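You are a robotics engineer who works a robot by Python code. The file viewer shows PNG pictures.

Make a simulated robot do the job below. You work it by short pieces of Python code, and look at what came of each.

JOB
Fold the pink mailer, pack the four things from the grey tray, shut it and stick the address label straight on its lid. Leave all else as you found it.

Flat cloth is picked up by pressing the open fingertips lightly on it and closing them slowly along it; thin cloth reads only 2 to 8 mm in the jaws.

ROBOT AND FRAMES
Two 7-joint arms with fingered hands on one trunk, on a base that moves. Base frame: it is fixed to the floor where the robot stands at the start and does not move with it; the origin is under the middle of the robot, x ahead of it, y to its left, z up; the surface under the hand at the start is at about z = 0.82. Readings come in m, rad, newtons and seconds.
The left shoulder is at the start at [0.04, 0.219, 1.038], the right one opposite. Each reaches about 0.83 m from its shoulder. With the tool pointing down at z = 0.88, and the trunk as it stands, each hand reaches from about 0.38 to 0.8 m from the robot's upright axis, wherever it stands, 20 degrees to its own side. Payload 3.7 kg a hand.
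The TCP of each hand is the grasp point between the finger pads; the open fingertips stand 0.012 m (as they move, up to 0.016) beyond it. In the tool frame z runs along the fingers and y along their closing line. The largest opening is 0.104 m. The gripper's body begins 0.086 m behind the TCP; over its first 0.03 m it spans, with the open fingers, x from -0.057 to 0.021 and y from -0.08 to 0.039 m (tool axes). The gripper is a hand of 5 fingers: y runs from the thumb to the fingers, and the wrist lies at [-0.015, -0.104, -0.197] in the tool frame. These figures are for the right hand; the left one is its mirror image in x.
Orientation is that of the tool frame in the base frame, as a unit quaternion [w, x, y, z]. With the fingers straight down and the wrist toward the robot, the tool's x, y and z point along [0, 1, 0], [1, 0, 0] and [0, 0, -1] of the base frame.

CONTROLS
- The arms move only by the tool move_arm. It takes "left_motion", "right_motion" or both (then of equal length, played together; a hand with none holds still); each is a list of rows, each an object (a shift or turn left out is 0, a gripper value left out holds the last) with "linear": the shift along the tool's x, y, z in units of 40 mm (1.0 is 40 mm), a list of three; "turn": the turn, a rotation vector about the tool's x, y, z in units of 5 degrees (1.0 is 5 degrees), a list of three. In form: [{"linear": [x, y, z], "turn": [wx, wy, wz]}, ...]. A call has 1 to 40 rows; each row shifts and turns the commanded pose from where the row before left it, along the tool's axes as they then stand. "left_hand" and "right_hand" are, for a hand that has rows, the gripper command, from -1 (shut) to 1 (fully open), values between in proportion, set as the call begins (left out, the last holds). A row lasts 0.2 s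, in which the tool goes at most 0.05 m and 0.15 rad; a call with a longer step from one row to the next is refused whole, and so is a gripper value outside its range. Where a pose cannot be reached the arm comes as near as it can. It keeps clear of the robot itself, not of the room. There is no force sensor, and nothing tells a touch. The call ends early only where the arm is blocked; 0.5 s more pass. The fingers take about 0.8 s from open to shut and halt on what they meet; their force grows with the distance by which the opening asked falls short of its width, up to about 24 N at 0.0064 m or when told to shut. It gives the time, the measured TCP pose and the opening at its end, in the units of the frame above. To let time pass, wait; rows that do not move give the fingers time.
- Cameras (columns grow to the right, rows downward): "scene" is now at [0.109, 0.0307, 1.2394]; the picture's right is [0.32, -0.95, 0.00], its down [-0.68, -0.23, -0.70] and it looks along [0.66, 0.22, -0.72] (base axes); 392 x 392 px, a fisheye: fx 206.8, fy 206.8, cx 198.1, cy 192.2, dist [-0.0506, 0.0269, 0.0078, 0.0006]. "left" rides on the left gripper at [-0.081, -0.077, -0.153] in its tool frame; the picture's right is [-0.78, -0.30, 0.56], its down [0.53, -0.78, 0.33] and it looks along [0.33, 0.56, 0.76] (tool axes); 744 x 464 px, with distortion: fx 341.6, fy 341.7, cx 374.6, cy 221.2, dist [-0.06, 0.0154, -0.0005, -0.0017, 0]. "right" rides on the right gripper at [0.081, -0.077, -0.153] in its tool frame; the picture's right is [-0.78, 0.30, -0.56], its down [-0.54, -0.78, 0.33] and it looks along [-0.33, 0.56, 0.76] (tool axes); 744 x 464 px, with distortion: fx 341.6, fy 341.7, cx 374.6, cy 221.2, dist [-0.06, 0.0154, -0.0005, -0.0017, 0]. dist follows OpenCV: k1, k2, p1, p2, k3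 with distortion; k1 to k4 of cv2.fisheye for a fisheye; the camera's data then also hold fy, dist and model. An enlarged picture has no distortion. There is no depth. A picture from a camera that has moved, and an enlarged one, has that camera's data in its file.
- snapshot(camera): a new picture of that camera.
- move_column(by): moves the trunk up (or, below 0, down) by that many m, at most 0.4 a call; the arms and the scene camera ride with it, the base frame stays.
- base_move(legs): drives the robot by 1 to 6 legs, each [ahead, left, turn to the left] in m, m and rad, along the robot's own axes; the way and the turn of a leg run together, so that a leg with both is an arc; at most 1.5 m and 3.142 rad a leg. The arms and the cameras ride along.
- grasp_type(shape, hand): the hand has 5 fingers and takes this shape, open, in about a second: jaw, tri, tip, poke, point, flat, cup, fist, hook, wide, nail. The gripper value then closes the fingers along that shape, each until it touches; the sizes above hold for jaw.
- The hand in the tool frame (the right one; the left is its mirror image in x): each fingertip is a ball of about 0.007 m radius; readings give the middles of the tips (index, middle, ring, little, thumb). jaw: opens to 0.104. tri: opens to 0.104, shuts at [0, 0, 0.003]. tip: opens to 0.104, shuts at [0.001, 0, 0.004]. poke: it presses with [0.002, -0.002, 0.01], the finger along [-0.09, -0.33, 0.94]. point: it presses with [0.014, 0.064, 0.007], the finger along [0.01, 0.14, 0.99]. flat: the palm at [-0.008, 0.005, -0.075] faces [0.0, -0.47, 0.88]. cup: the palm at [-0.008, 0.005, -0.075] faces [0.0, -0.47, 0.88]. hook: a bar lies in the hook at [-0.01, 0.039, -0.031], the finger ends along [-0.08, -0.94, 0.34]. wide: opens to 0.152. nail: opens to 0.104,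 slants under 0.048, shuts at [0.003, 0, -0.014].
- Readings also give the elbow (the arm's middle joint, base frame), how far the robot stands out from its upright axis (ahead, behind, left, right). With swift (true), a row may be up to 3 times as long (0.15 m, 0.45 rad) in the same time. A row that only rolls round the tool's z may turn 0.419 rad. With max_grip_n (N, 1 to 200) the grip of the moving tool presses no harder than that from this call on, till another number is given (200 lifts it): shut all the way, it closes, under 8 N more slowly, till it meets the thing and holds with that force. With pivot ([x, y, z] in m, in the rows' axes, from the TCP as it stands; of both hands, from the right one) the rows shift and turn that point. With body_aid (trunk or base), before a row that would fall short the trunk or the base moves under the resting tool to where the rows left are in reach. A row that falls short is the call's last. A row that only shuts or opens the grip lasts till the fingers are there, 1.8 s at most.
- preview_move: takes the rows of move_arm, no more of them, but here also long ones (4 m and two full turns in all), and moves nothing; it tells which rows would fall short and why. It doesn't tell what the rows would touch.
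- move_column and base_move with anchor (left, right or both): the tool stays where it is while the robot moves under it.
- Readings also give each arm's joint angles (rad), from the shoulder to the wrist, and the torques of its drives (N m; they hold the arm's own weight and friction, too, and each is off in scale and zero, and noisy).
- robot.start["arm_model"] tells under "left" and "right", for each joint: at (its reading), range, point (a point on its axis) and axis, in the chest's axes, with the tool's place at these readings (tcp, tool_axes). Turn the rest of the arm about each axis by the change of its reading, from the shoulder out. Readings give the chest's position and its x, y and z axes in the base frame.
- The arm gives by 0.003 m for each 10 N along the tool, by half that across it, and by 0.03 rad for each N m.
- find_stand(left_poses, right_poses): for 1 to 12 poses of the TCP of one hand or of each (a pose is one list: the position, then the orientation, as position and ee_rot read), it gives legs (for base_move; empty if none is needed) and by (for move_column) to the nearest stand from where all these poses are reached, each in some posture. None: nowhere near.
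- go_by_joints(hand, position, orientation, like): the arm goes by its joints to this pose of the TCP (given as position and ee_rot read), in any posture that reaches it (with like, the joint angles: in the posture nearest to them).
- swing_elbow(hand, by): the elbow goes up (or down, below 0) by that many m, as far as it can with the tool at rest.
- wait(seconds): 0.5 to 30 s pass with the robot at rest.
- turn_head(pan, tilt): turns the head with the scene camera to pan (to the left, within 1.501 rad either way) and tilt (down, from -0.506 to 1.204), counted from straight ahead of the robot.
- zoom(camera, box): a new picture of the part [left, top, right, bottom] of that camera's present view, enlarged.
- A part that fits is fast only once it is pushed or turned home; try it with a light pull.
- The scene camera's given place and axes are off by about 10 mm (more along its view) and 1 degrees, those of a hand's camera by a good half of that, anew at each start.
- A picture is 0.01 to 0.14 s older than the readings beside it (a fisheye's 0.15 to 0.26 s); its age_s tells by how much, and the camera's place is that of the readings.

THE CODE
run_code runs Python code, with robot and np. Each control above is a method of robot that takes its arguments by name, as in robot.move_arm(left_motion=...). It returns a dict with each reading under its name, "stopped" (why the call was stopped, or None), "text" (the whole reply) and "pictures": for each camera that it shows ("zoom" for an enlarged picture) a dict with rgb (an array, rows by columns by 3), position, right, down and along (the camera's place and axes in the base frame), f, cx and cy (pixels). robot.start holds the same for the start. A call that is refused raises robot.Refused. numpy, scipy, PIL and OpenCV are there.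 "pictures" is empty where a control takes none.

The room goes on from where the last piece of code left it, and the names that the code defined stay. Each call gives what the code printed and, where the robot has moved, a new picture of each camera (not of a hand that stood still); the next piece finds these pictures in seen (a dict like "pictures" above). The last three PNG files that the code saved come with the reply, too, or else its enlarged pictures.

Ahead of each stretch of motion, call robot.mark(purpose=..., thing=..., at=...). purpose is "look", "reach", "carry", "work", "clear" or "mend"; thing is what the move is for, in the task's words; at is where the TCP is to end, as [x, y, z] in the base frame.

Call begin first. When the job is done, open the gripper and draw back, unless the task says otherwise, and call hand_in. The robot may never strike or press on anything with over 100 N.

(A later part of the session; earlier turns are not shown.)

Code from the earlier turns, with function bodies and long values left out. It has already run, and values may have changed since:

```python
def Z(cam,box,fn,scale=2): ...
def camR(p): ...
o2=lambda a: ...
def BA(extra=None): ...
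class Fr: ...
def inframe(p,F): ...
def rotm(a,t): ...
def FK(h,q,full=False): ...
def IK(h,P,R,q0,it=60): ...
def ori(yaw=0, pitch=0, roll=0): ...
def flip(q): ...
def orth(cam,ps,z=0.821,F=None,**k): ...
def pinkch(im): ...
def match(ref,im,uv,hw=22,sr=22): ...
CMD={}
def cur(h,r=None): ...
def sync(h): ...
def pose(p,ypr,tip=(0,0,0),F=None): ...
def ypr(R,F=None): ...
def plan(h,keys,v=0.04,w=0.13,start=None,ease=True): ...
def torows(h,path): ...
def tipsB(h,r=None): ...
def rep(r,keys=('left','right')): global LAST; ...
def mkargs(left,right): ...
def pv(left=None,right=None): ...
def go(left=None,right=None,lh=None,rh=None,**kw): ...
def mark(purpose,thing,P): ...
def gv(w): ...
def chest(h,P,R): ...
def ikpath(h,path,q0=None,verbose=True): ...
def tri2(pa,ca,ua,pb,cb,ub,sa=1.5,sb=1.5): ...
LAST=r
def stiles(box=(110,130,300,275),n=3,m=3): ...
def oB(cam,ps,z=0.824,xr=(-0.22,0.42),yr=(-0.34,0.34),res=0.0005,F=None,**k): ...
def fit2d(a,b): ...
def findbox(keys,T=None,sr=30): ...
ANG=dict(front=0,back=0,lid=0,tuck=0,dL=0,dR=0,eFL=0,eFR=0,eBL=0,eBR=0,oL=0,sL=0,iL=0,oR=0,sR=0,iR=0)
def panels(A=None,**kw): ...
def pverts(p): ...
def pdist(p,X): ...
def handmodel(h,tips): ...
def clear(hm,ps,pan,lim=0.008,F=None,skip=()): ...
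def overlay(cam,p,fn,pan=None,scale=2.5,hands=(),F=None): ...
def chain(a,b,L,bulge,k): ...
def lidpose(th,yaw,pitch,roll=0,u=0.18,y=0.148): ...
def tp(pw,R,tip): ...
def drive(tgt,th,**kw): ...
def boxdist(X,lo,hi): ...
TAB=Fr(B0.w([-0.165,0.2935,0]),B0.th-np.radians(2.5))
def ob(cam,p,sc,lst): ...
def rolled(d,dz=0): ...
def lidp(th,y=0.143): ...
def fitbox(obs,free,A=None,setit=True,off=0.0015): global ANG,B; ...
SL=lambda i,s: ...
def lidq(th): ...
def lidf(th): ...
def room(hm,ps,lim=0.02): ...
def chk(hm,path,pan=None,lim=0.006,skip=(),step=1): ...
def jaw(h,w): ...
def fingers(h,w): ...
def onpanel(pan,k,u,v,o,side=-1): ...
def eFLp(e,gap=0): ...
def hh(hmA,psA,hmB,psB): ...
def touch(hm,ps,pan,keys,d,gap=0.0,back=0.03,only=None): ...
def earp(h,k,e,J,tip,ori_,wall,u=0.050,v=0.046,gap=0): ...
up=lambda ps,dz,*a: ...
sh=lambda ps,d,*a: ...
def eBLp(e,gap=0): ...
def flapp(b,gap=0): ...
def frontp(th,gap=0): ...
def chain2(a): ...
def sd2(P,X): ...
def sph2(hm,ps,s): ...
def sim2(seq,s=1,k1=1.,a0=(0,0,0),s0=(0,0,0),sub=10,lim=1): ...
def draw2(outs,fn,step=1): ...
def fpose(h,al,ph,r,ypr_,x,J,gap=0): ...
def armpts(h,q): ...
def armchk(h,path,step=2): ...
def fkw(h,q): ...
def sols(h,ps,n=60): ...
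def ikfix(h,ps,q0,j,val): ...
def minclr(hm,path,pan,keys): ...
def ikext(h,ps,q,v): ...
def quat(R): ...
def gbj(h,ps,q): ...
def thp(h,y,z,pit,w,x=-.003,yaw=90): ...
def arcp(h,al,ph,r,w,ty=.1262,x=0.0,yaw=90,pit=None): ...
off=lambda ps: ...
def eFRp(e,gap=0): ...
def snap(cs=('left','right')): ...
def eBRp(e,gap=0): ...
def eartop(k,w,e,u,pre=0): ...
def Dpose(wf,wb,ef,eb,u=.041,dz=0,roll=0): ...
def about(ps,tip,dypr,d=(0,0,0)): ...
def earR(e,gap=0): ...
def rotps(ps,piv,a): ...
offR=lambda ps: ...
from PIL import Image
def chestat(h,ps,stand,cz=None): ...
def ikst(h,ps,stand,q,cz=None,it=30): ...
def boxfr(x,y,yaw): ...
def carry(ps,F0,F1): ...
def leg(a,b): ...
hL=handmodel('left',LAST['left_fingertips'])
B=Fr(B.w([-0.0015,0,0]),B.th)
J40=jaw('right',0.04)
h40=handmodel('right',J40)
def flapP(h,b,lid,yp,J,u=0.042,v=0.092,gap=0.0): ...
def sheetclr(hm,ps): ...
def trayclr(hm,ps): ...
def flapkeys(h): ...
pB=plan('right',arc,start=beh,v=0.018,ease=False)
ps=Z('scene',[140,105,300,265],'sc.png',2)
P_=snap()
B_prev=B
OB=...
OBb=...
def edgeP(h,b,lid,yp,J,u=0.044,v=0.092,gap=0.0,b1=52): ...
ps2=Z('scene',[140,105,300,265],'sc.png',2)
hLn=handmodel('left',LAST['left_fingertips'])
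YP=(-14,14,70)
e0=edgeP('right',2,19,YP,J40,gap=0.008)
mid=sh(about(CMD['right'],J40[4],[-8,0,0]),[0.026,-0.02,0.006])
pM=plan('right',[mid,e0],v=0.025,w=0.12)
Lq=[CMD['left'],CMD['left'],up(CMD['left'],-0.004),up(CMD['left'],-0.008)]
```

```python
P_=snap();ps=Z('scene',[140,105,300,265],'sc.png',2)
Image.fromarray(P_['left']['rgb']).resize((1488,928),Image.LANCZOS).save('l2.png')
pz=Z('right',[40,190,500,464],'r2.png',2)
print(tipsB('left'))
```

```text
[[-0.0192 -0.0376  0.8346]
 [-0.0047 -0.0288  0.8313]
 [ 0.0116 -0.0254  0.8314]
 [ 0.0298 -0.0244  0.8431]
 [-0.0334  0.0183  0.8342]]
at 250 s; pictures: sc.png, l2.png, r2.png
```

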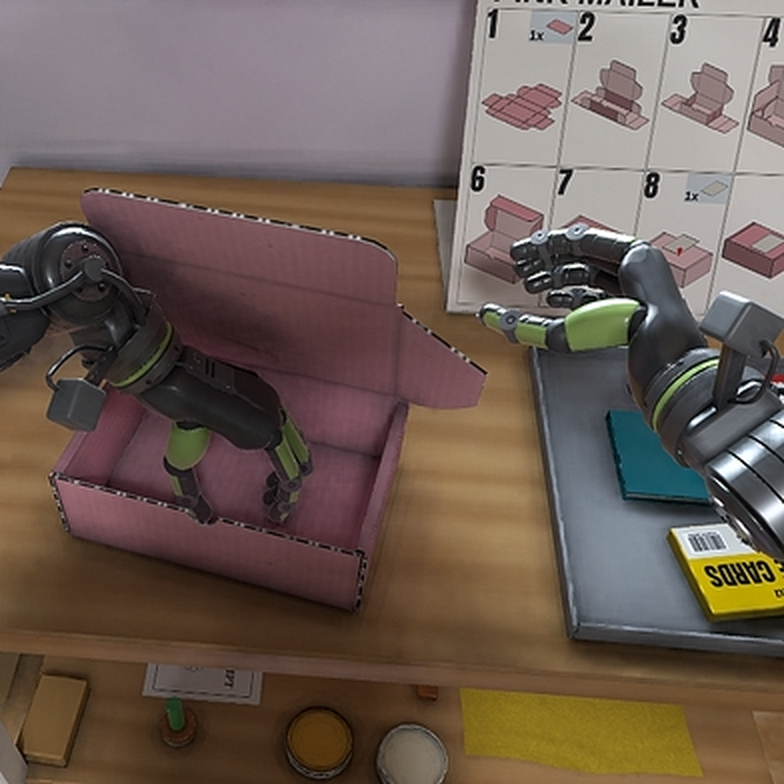

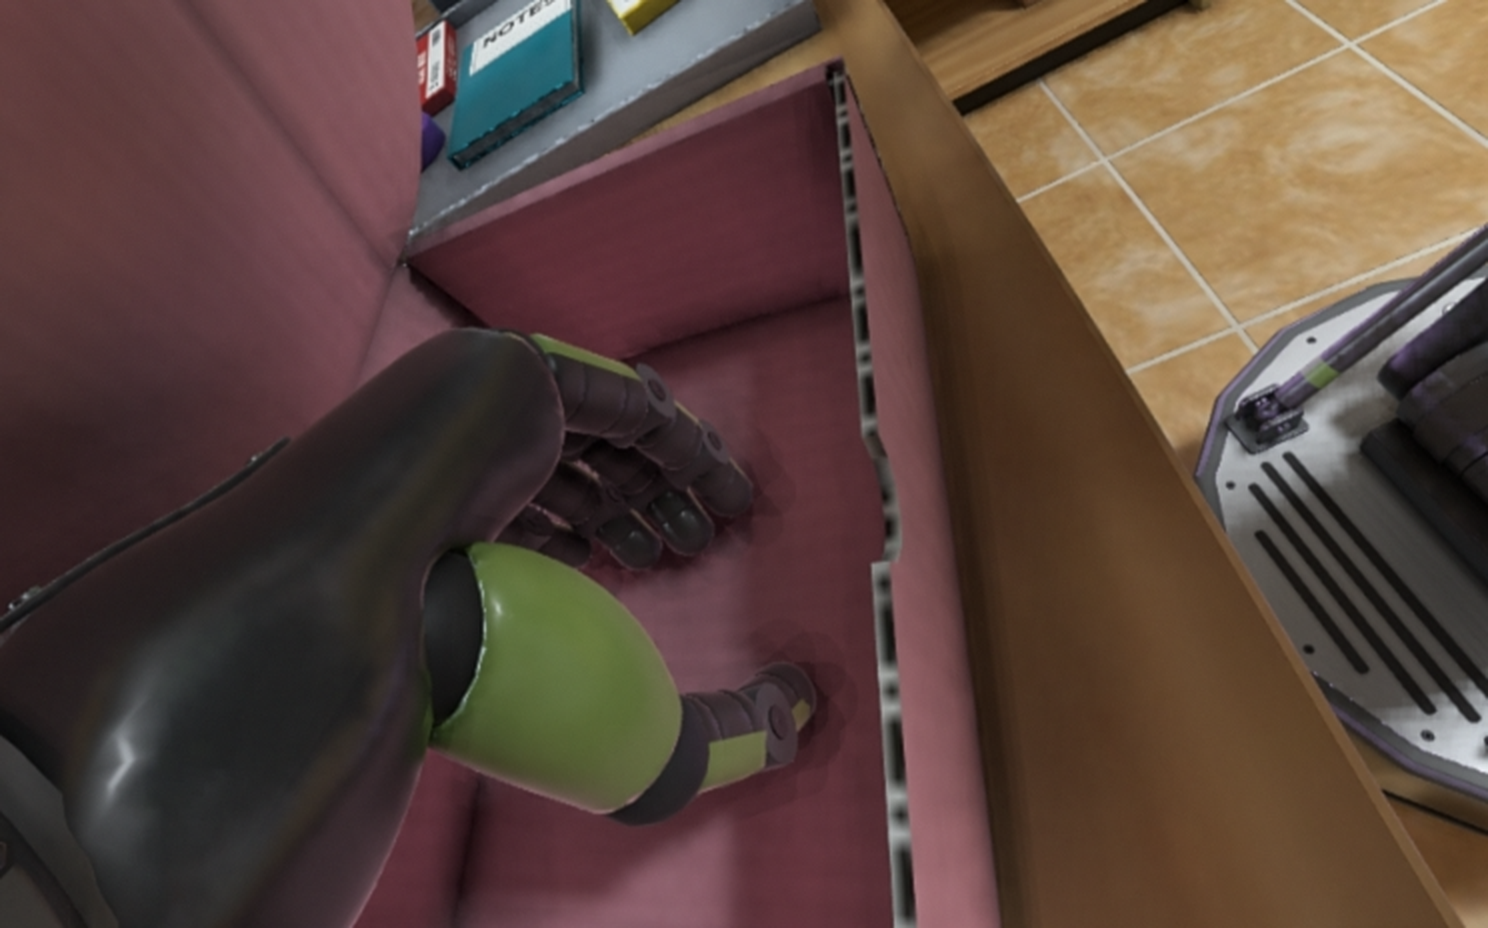

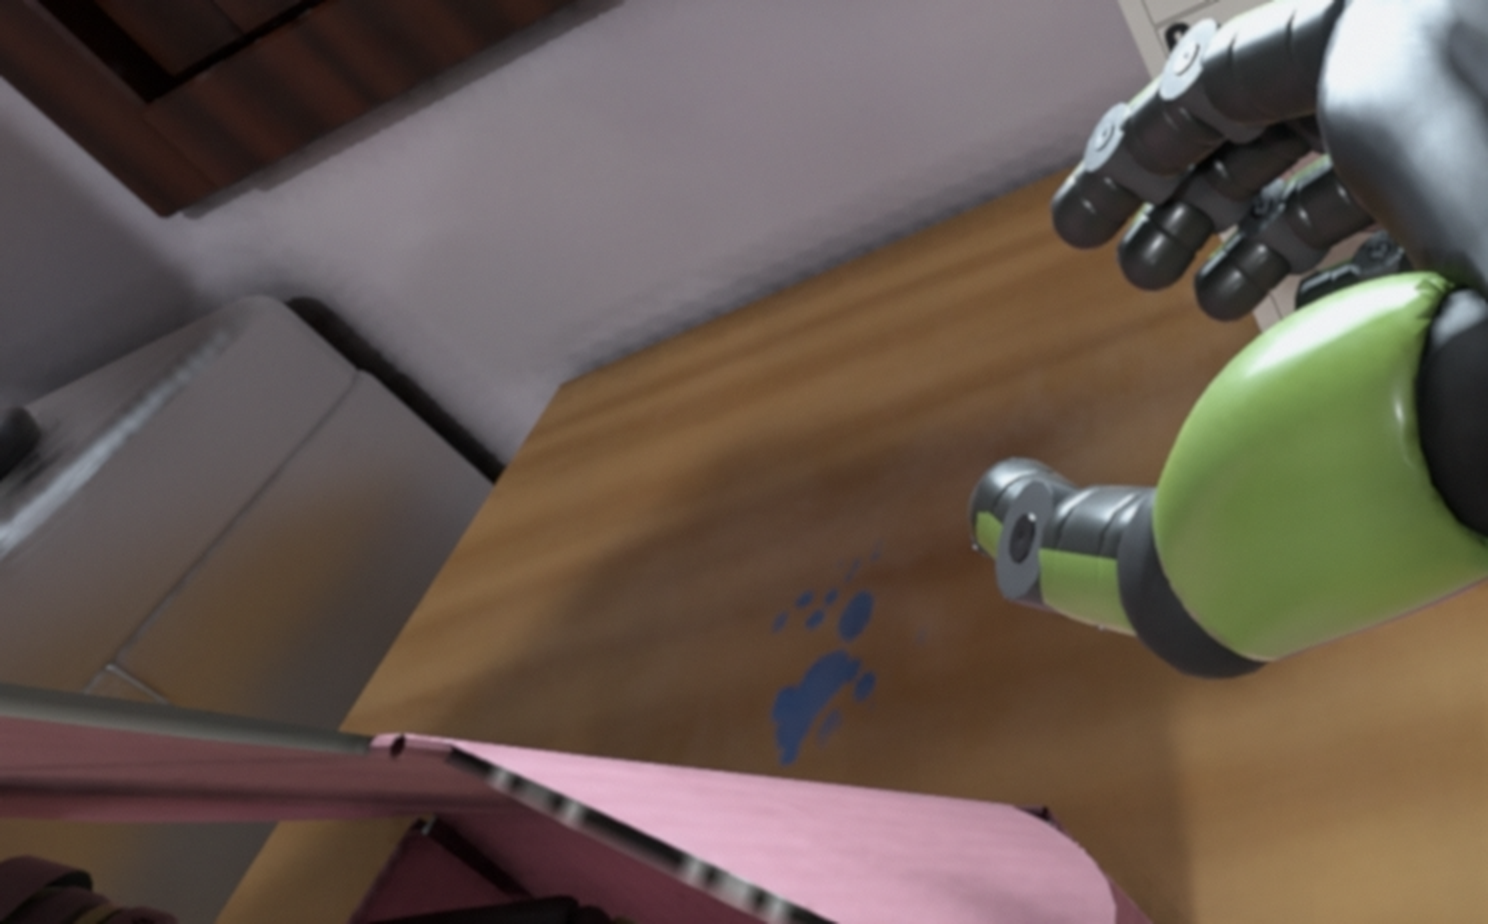

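```python
pzo=OB[2][1]
fitbox(ob('left',P_['left'],2,[((836,70),'front',(.072,-.113,0)),((402,264),'back',(.072,-.108,0))])+ob('right',pz,2,[((452,752),'dR',(0,.137,0)),((385,744),'lid',(.143,-.105,0))])+ob('scene',ps,2,[((53,476),'front',(.072,.113,0)),((362,554),'front',(.072,-.113,0)),((486,374),'dR',(.063,.115,0)),((476,406),'dR',(.063,.063,0)),((401,305),'lid',(.143,-.105,0))]),['x','y','th','lid','dR'])
print(TAB.l(B.w([0,0,0])),np.degrees(B.th-TAB.th))
# TCP at rest after the first sweep, from the camera position
off_=cur('right')[1].T@(P_['right']['position']-cur('right')[0]);print(off_)
k=pB[-1];print('cam err at rest mm',np.round(B.R.T@(pzo['position']-(k[0]+k[1]@off_))*1000,1))
p=panels()['dR'];T=B.l(k[0]+k[1]@J40[4]);print('thumb on flap u,v,n',np.round([(T-p[0])@p[i] for i in(1,2,3)],4))
print(B_prev.l(B.w([[0,0,0],[.03,-.105,0],[-.03,0.015,0],[0.04,0.1,0]])))
```

```text
{'x': -1.3, 'y': 0.5, 'th': -0.9, 'lid': 24.0, 'dR': 17.8} res [1.2 4.  2.7 1.1 1.4 3.1 0.6 0.7 2.4]
[ 0.1351 -0.3182  0.    ] -13.28572825732365
[ 0.081  -0.0791 -0.1514]
cam err at rest mm [ 4.4 -2.2  3.5]
thumb on flap u,v,n [ 0.0021  0.0859 -0.0089]
[[-0.0088  0.0133  0.    ]
 [-0.0039 -0.0957  0.    ]
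 [-0.0345  0.0349  0.    ]
 [ 0.0532  0.1014  0.    ]]
at 250 s; pictures: none, as the robot has not moved
```

```python
LN=25
ks=[edgeP('right',b,LN,YP,J40,u=0.046,v=0.095,gap=g) for b,g in[(18,0.012),(18,0.0),(30,0),(42,0),(54,0),(66,0)]]
for k in ks: print(np.round(B.l(k[0]),3))
print(np.round(B.l(CMD['right'][0]),3),ypr(CMD['right'][1]))
pB2=plan('right',[ks[0],ks[1]+(0.014,)]+[k+(0.011,) for k in ks[2:]],v=0.025,ease=False);print(len(pB2));ikpath('right',pB2)
mark('work','right dust flap of the mailer',pB2[-1][0])
go(right=pB2)
```

```text
[ 0.078 -0.174  0.995]
[ 0.067 -0.17   0.99 ]
[ 0.056 -0.165  0.986]
[ 0.046 -0.158  0.982]
[ 0.038 -0.149  0.978]
[ 0.032 -0.141  0.976]
[ 0.107 -0.171  0.998] [-13.0743  14.      70.    ]
7
right 0.50(j4) 0.47(j4) 0.45(j4) 0.43(j4) 0.42(j4) 0.41(j4) 0.41(j4)
t 251.8 stopped None
  right [ 0.033  -0.1499  0.9786] [-13.7  14.2  69.9] w 0.037 jaw err mm [ 1.3 -8.7  2.6] rot [-0.2 -0.2  0.3] 
    q [0.084, 0.571, -0.41, 2.122, -0.075, -0.557, 1.787] tq [5.42, 1.39, -1.15, 6.95, 1.01, 1.66, -0.14]
at 252 s; pictures: scene, right
```

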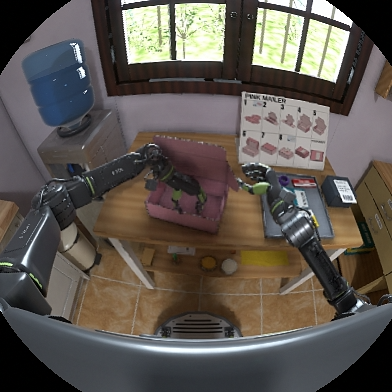

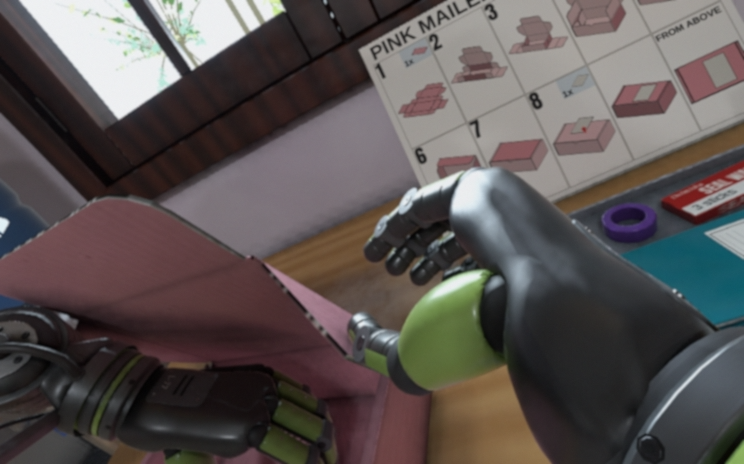

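```python
P_=snap();ps=Z('scene',[140,105,300,265],'sc.png',2)
overlay('right',P_['right'],'ovr.png',pan=panels(lid=25,dR=66),scale=2);overlay('left',P_['left'],'ovl.png',pan=panels(lid=25,dR=66),scale=1.5)
```

```text
at 252 s; pictures: sc.png, ovr.png, ovl.png
```

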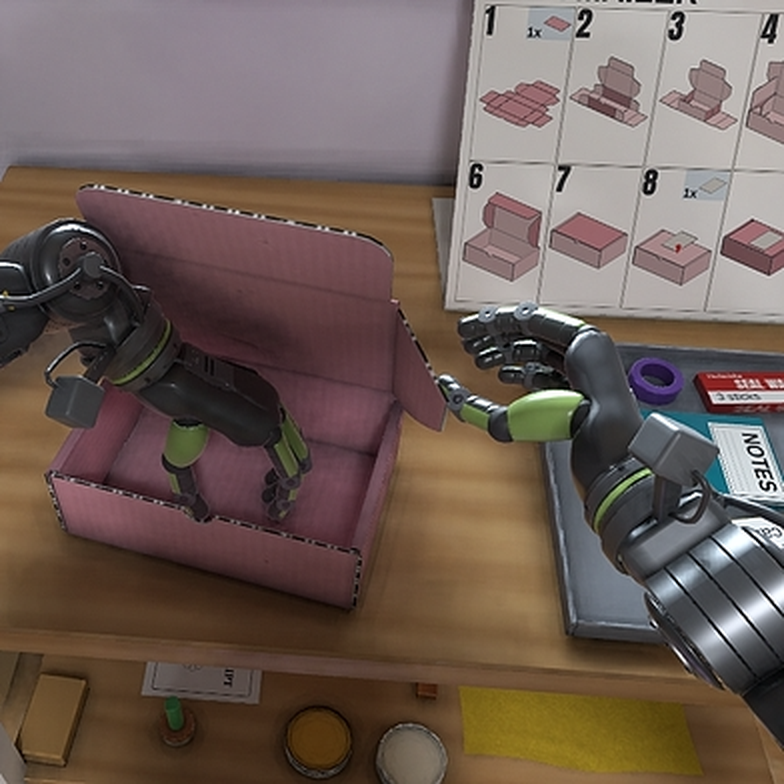

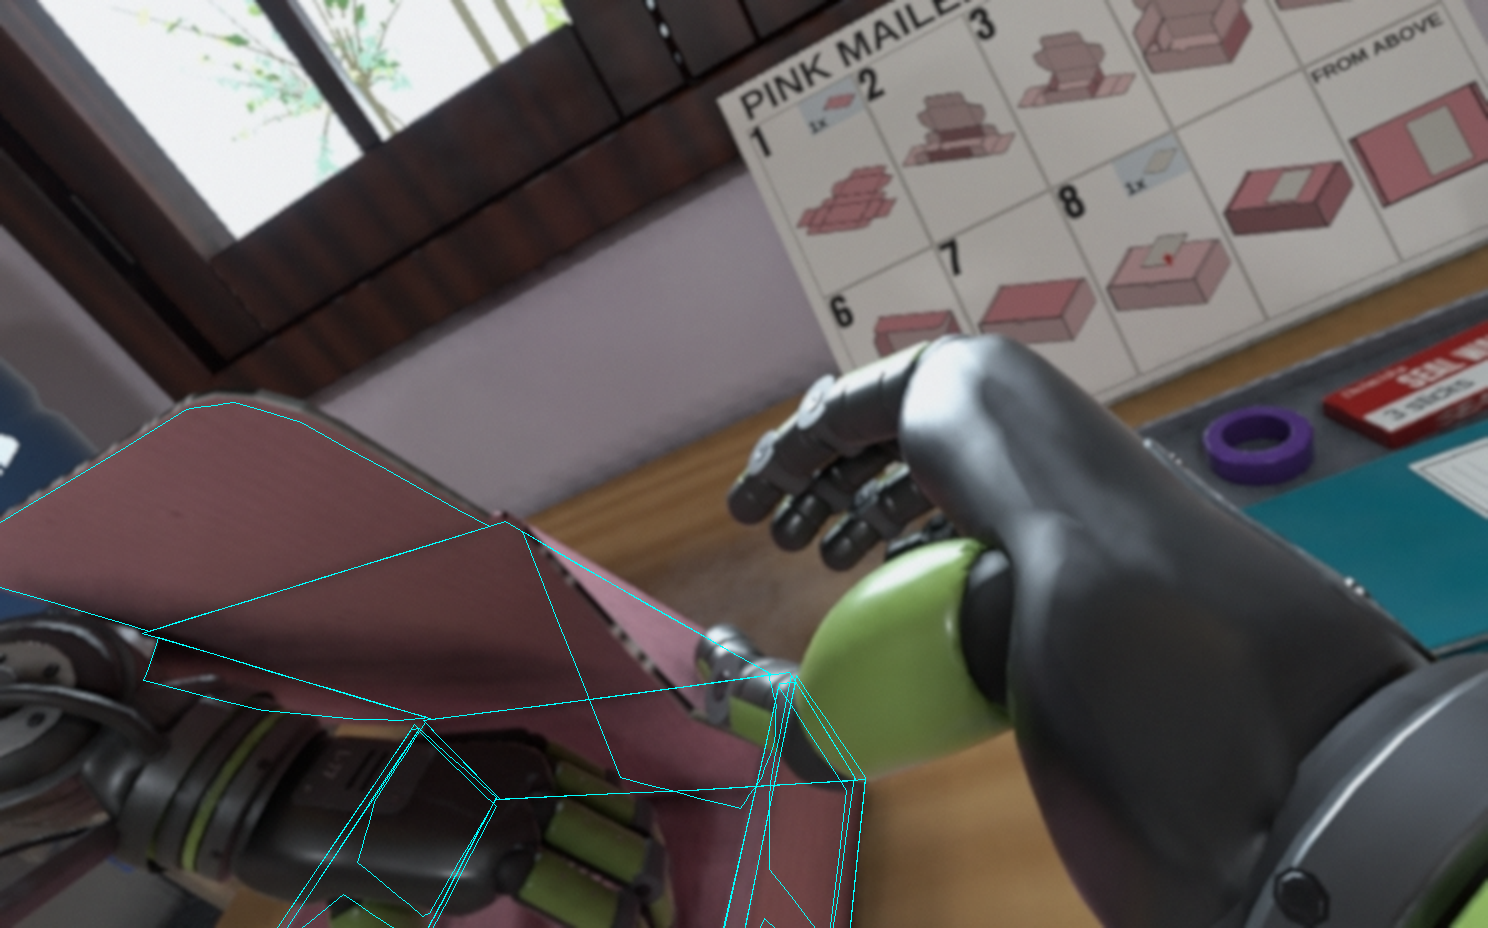

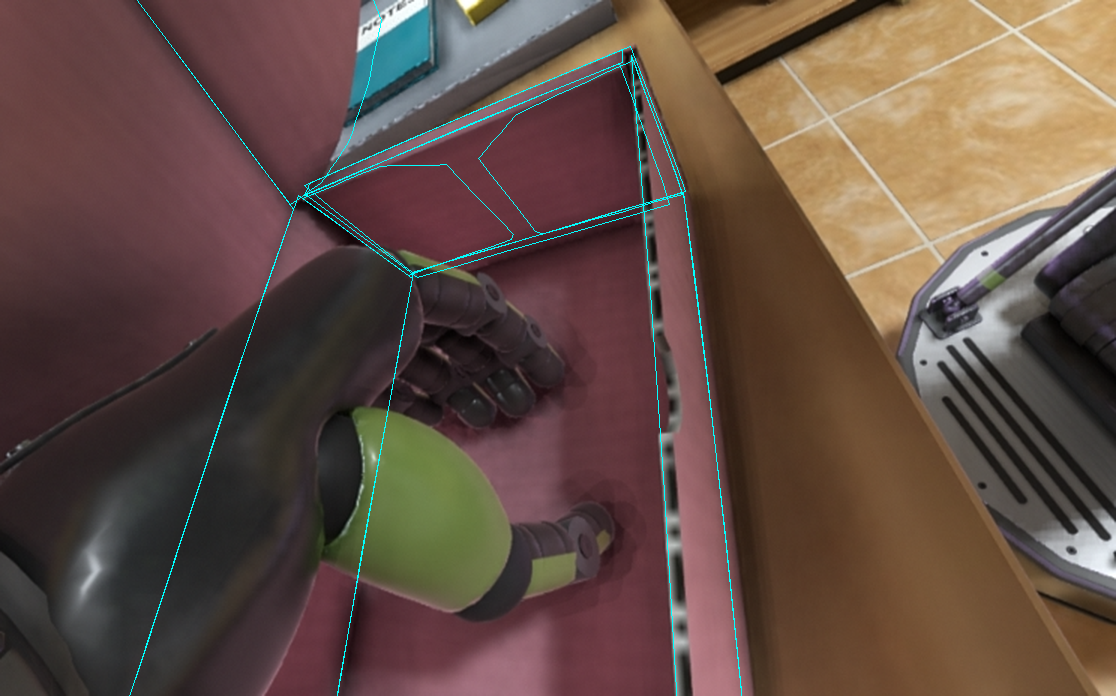

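```python
a=Z('left',[175,80,265,150],'zl.png',1.5)
b_=Z('scene',[208,175,238,205],'zs.png',2)
c_=Z('right',[300,300,460,420],'zr.png',1.5)
```

```text
at 252 s; pictures: zl.png, zs.png, zr.png
```

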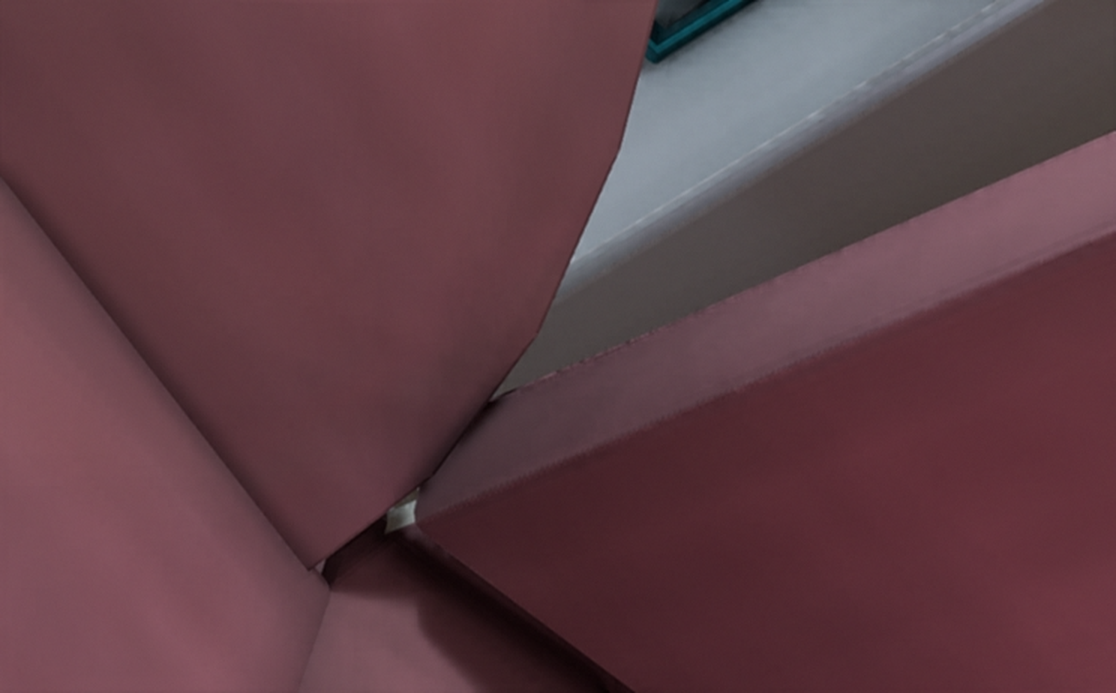

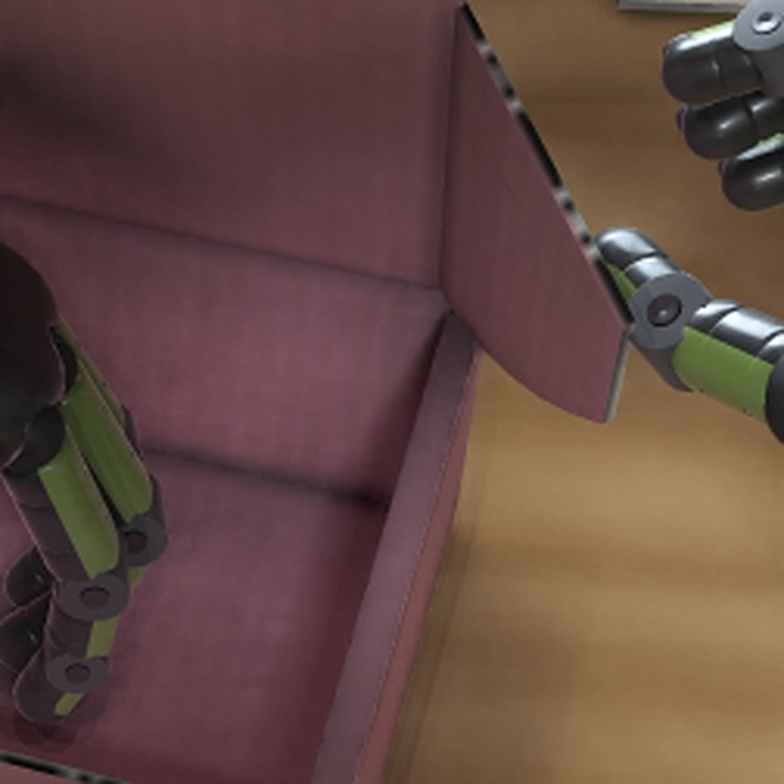

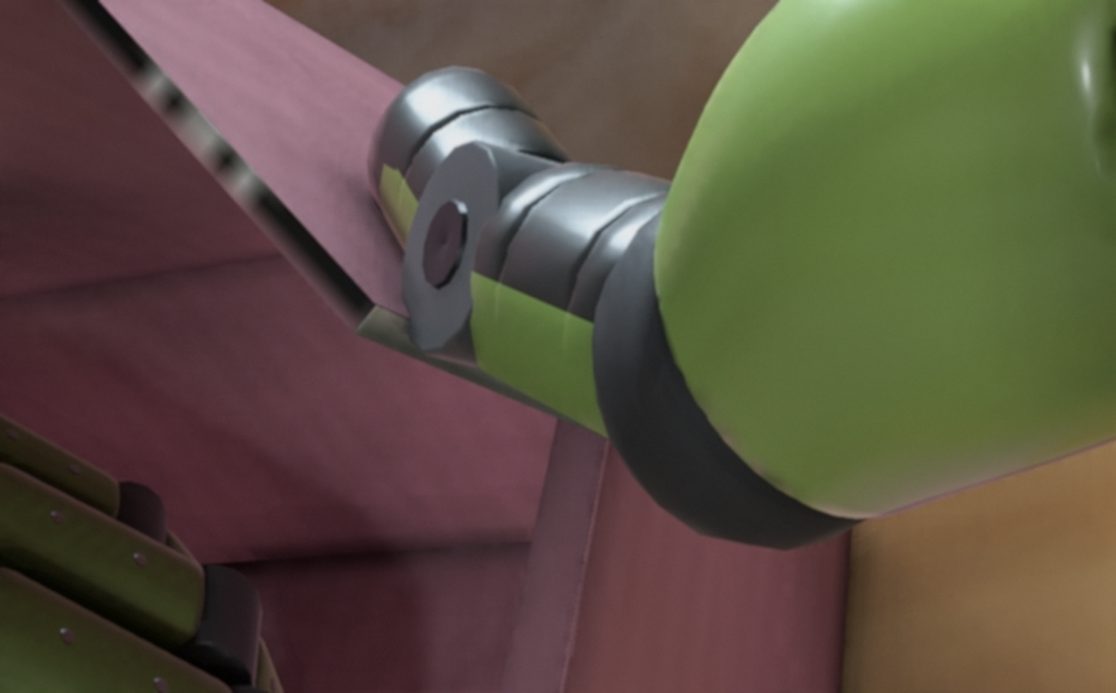

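```python
def wclr(hm,ps,lid,keys=('lid','tuck')):
    pan=panels(lid=lid);X=B.l(ps[0]+hm[0]@ps[1].T);o=[]
    for k in keys:
        p=pan[k];d=pdist(p,X);h=(X-p[0])@p[3];d=np.where((h<0)&(d+0.0015<=np.abs(h)+1e-6),-d,d)-hm[1];o.append(round(d.min()*1000))
    return o
old=pose((-0.0165,0.032,0.8353),(-89.2,1.3,-9.6));print('old',wclr(hL,old,5.5,('lid','tuck','dL')))
print('now',wclr(hL,cur('left'),25,('lid','tuck','dL')),B.l(cur('left')[0]),ypr(cur('left')[1]),B.l(CMD['left'][0]))
for p_,yp in[((-0.012,-0.004,.836),(-84,1.4,-11)),((-0.008,-0.004,.836),(-80,1.4,-12)),((-0.005,-0.004,.836),(-76,1.4,-14)),((-0.012,-0.004,.836),(-88,1.4,-12))]:
    k=pose(p_,yp);q,e,mg,_=IK('left',*chest('left',*k),LAST['left_joint angles'])
    print(p_,yp,[wclr(hL,k,a,('lid','tuck','dL')) for a in(0,5,10)],np.round(q,2),clear(hL,k,panels(lid=3),0.01,skip=('floor','lid','tuck','dL')))
Z('scene',[130,120,200,190],'zs.png',2)
```

```text
old [1, 7, -13]
now [-14, -15, -12] [-0.0219 -0.0075  0.8347] [-69.8444   1.2085  -9.5813] [-0.0215 -0.0048  0.8203]
(-0.012, -0.004, 0.836) (-84, 1.4, -11) [[2, 6, 2], [-9, -6, -9], [-20, -18, -21]] [ 1.22  0.22 -1.46  0.79 -1.12  1.32  1.83] 
(-0.008, -0.004, 0.836) (-80, 1.4, -12) [[4, 7, 2], [-8, -4, -9], [-19, -16, -20]] [ 1.21  0.23 -1.45  0.79 -1.12  1.29  1.89] 
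(-0.005, -0.004, 0.836) (-76, 1.4, -14) [[3, 7, 1], [-8, -4, -10], [-19, -15, -22]] [ 1.21  0.22 -1.45  0.77 -1.11  1.28  1.95] 
(-0.012, -0.004, 0.836) (-88, 1.4, -12) [[-9, -5, -9], [-20, -17, -20], [-31, -28, -32]] [ 1.23  0.16 -1.47  0.68 -1.1   1.4   1.74]
at 252 s; pictures: zs.png
```

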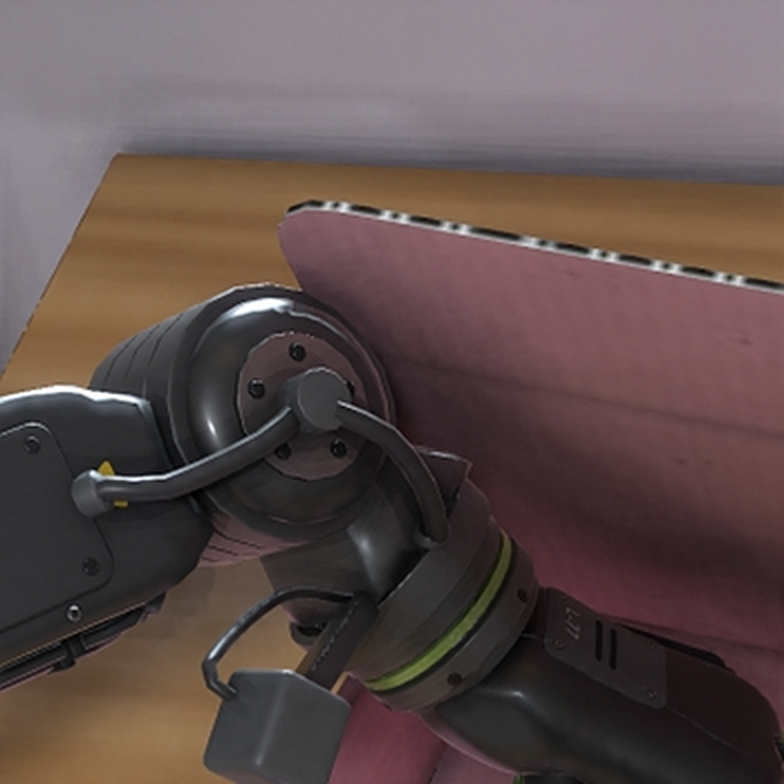

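```python
La=(B.l(CMD['left'][0]),ypr(CMD['left'][1]));Lb=(np.array([-0.003,-0.004,0]),np.array([-82,1.0,-13.0]))
def Lt(t,z):
    p=La[0]+(Lb[0]-La[0])*t;p[2]=z;return pose(p,La[1]+(Lb[1]-La[1])*t)
Lq=[CMD['left'],Lt(0,.826),Lt(.1,.831),Lt(.4,.8315),Lt(.75,.8315),Lt(1,.8315),Lt(1,.826),Lt(1,.8215)]
Rq=[edgeP('right',b,l,YP,J40,u=0.046,v=0.095) for b,l in[(44,25),(26,24),(22,20),(22,13),(22,6),(22,3),(22,3),(22,3)]]
for k in Rq: print(np.round(B.l(k[0]),3),round(sheetclr(h40,k),3))
pv(Lq,Rq)
mark('mend','lid of the mailer',Lq[-1][0])
go(Lq,Rq)
```

```text
[ 0.044 -0.156  0.981] 0.23
[ 0.061 -0.167  0.988] 0.218
[ 0.071 -0.169  0.992] 0.21
[ 0.082 -0.169  0.995] 0.2
[ 0.094 -0.169  0.997] 0.189
[ 0.099 -0.169  0.997] 0.184
[ 0.099 -0.169  0.997] 0.184
[ 0.099 -0.169  0.997] 0.184
every row is in reach
left fingertips at the last pose, as now bent (base frame): [[0.363, 0.366, 0.821], [0.379, 0.374, 0.819], [0.395, 0.375, 0.818], [0.413, 0.374, 0.827], [0.353, 0.425, 0.82]]
right fingertips at the last pose, as now bent (base frame): [[0.508, 0.247, 1.008], [0.511, 0.24, 0.992], [0.514, 0.23, 0.979], [0.515, 0.214, 0.97], [0.465, 0.248, 0.993]]
t 253.9 stopped None
  left [-0.0021 -0.0033  0.8362] [-82.2   1.8 -12. ] w 0.05 jaw err mm [ 0.9  0.7 14.7] rot [-0.7 -1.1 -0.2] 
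    q [1.203, 0.173, -1.381, 0.705, -1.182, 1.358, 1.843] tq [6.54, 0.8, -0.41, 0.53, -1.5, -1.55, -0.43]
  right [ 0.0987 -0.168   0.9964] [-13.8  14.   69.7] w 0.0402 jaw err mm [ 0.2  0.7 -1. ] rot [-0.2  0.1  0.1] 
    q [0.272, 0.684, -0.438, 1.963, 0.103, -0.496, 1.799] tq [9.98, 4.27, 5.95, 5.36, -0.15, 1.11, 0.06]
at 254 s; pictures: scene, right, left
```

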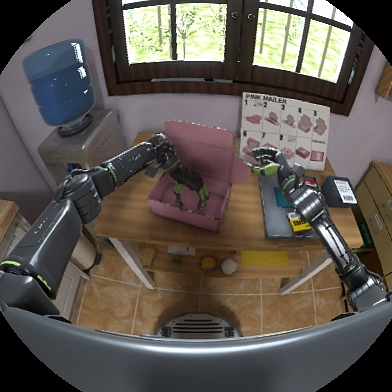

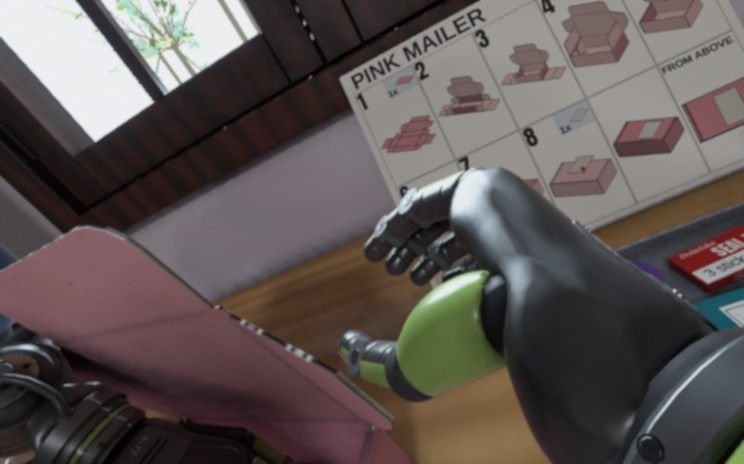

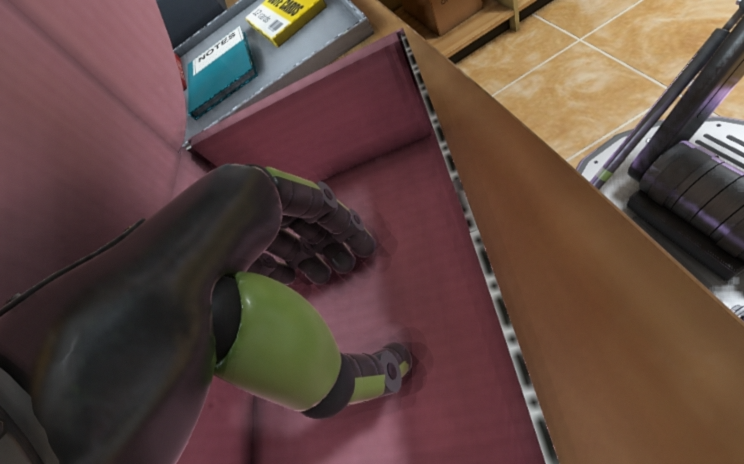

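```python
P_=snap();ps=Z('scene',[140,105,300,265],'sc.png',2)
Image.fromarray(P_['left']['rgb']).resize((1488,928),Image.LANCZOS).save('l2.png')
overlay('right',P_['right'],'ovr.png',pan=panels(lid=3,dR=22),scale=2)
```

```text
at 254 s; pictures: sc.png, l2.png, ovr.png
```

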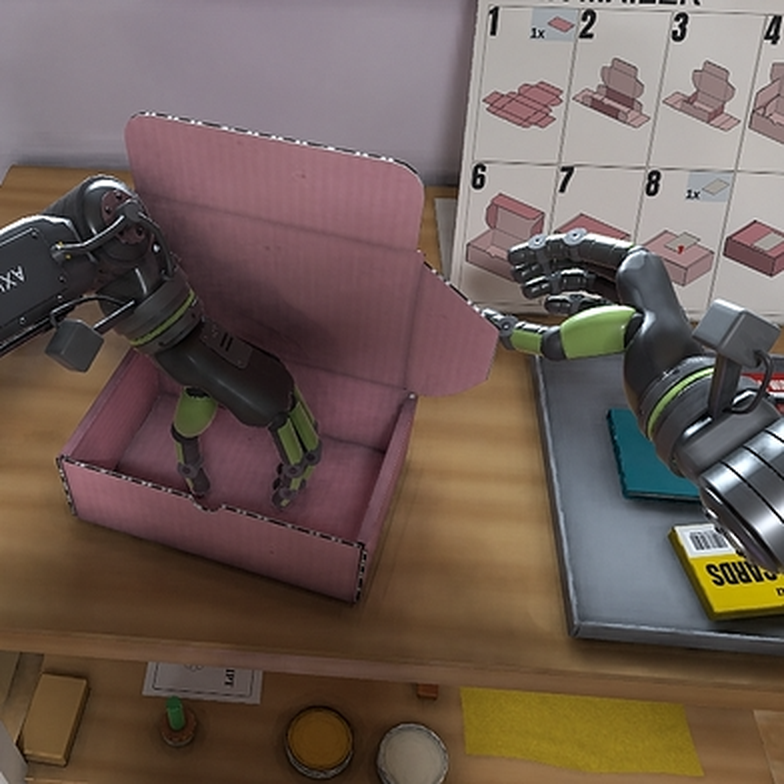

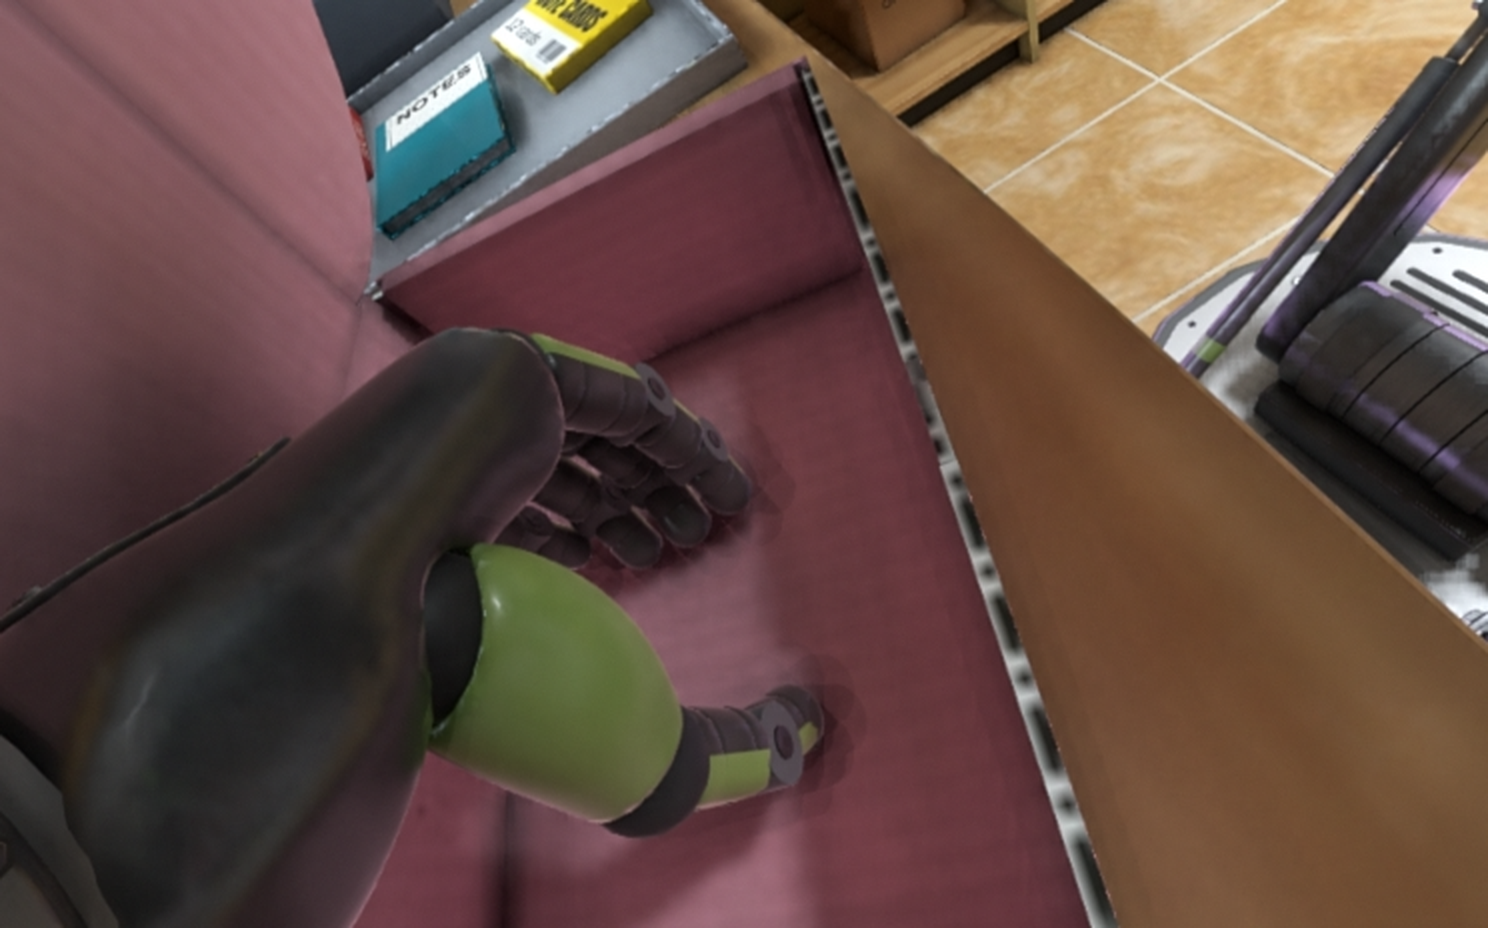

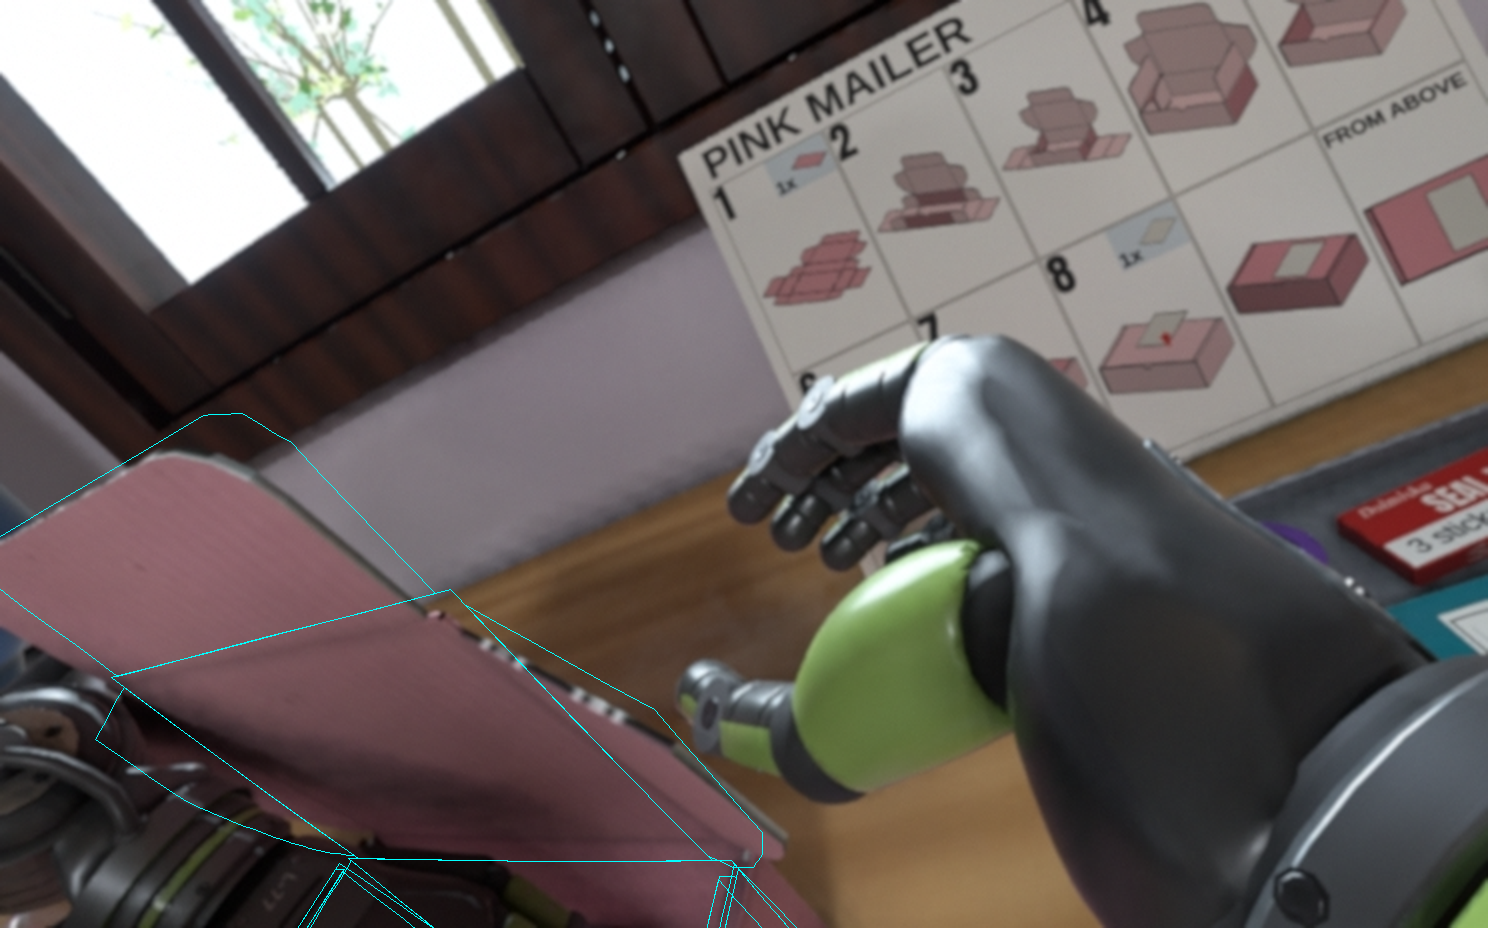

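```python
fitbox(ob('left',P_['left'],2,[((806,68),'front',(.072,-.113,0))])+ob('right',P_['right'],2,[((436,614),'lid',(.143,-.105,0)),((680,745),'dR',(.063,.115,0)),((786,838),'dR',(.063,.063,0))])+ob('scene',ps,2,[((62,459),'front',(.072,.113,0)),((361,545),'front',(.072,-.113,0)),((76,517),'front',(0,.115,-.0015)),((354,601),'front',(0,-.115,-.0015)),((497,333),'dR',(.063,.115,0)),((489,378),'dR',(.063,.063,0)),((421,251),'lid',(.143,-.105,0))]),['x','y','th','lid','dR'])
print(TAB.l(B.w([0,0,0])),np.degrees(B.th-TAB.th));print(np.round(B.l(CMD['right'][0]),3),ypr(CMD['right'][1]))
print(clear(handmodel('right',LAST['right_fingertips']),cur('right'),panels(),0.02), wclr(hL,cur('left'),ANG['lid'],('lid','tuck','dL')))
```

```text
{'x': 11.2, 'y': -1.2, 'th': -1.9, 'lid': 9.9, 'dR': 19.8} res [2.3 1.4 2.8 1.4 0.2 1.  0.4 1.3 3.1 1.8 3.5]
[ 0.1458 -0.3219  0.    ] -15.152618930468805
[ 0.093 -0.165  0.997] [-12.1331  14.      70.    ]
thumbM/dR:-2 thumb/dR:0 thumbP/dR:20 [-13, -10, -16]
at 254 s; pictures: none, as the robot has not moved
```

```python
tipM=np.array(LAST['left_fingertips'][1])
L2=about(CMD['left'],tipM,[0,0,-4]);L1=about(CMD['left'],tipM,[0,0,-2])
LN=6
ks=[edgeP('right',b,LN,YP,J40,u=0.046,v=0.095) for b in(20,31,42,53,64,75)]
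Rq=[sh(ks[0],[0.001,0,0]),ks[0]]+ks[1:]
for k in Rq: print(np.round(B.l(k[0]),3))
mark('work','right dust flap of the mailer',Rq[-1][0])
go([L1,L2],Rq)
```

```text
[ 0.097 -0.17   0.997]
[ 0.096 -0.17   0.997]
[ 0.085 -0.165  0.997]
[ 0.075 -0.158  0.996]
[ 0.066 -0.149  0.996]
[ 0.06  -0.143  0.995]
[ 0.056 -0.135  0.995]
t 255.8 stopped None
  left [-0.0133 -0.0022  0.8368] [-80.3   2.5 -15.7] w 0.0505 jaw err mm [ 0.4  1.  14.6] rot [-1.3 -1.5 -0.1] 
    q [1.218, 0.082, -1.372, 0.504, -1.15, 1.452, 1.777] tq [4.68, -0.83, -1.27, 0.61, -1.68, -2.14, -0.25]
  right [ 0.054  -0.1345  0.9946] [-14.   14.2  69.9] w 0.0395 jaw err mm [-1.9  0.4 -0.4] rot [-0.1 -0.2 -0. ] 
    q [0.19, 0.538, -0.424, 2.068, -0.051, -0.62, 1.775] tq [8.35, 2.81, 4.05, 6.55, 0.07, 1.46, 0.13]
at 256 s; pictures: scene, right, left
```

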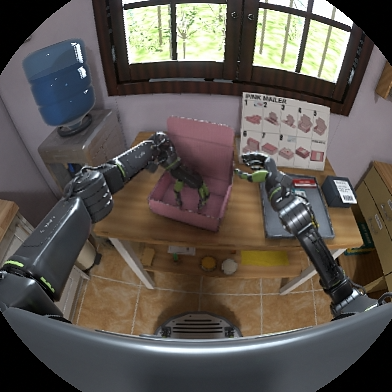

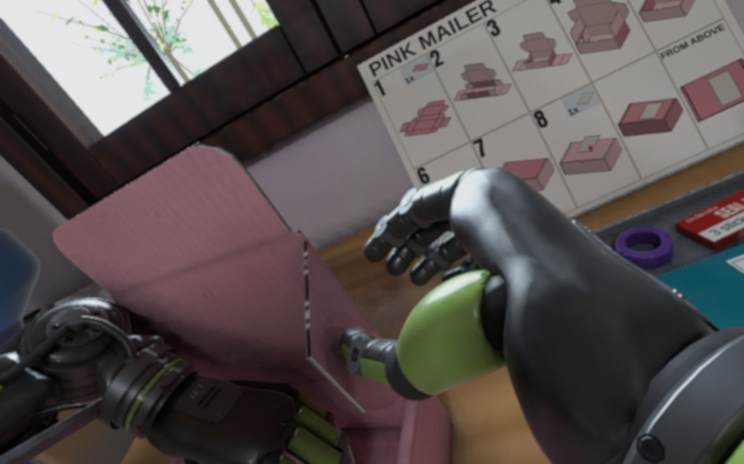

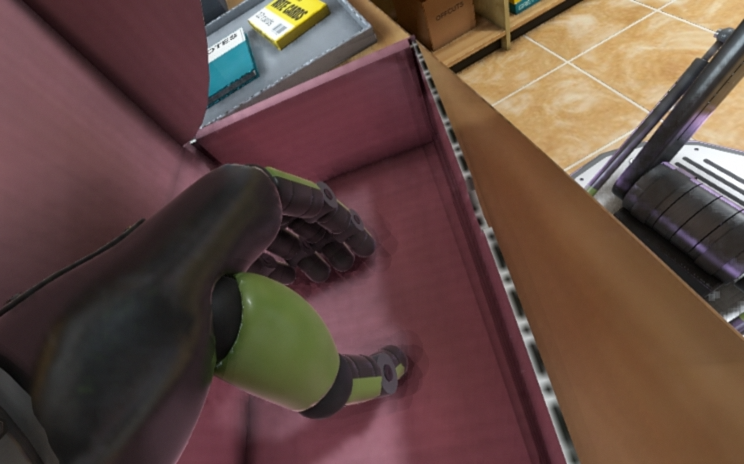

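```python
P_=snap();ps=Z('scene',[140,105,300,265],'sc.png',2)
overlay('right',P_['right'],'ovr.png',pan=panels(lid=6,dR=75),scale=2);a=Z('left',[150,90,240,160],'zl.png',1.2)
```

```text
at 256 s; pictures: sc.png, ovr.png, zl.png
```

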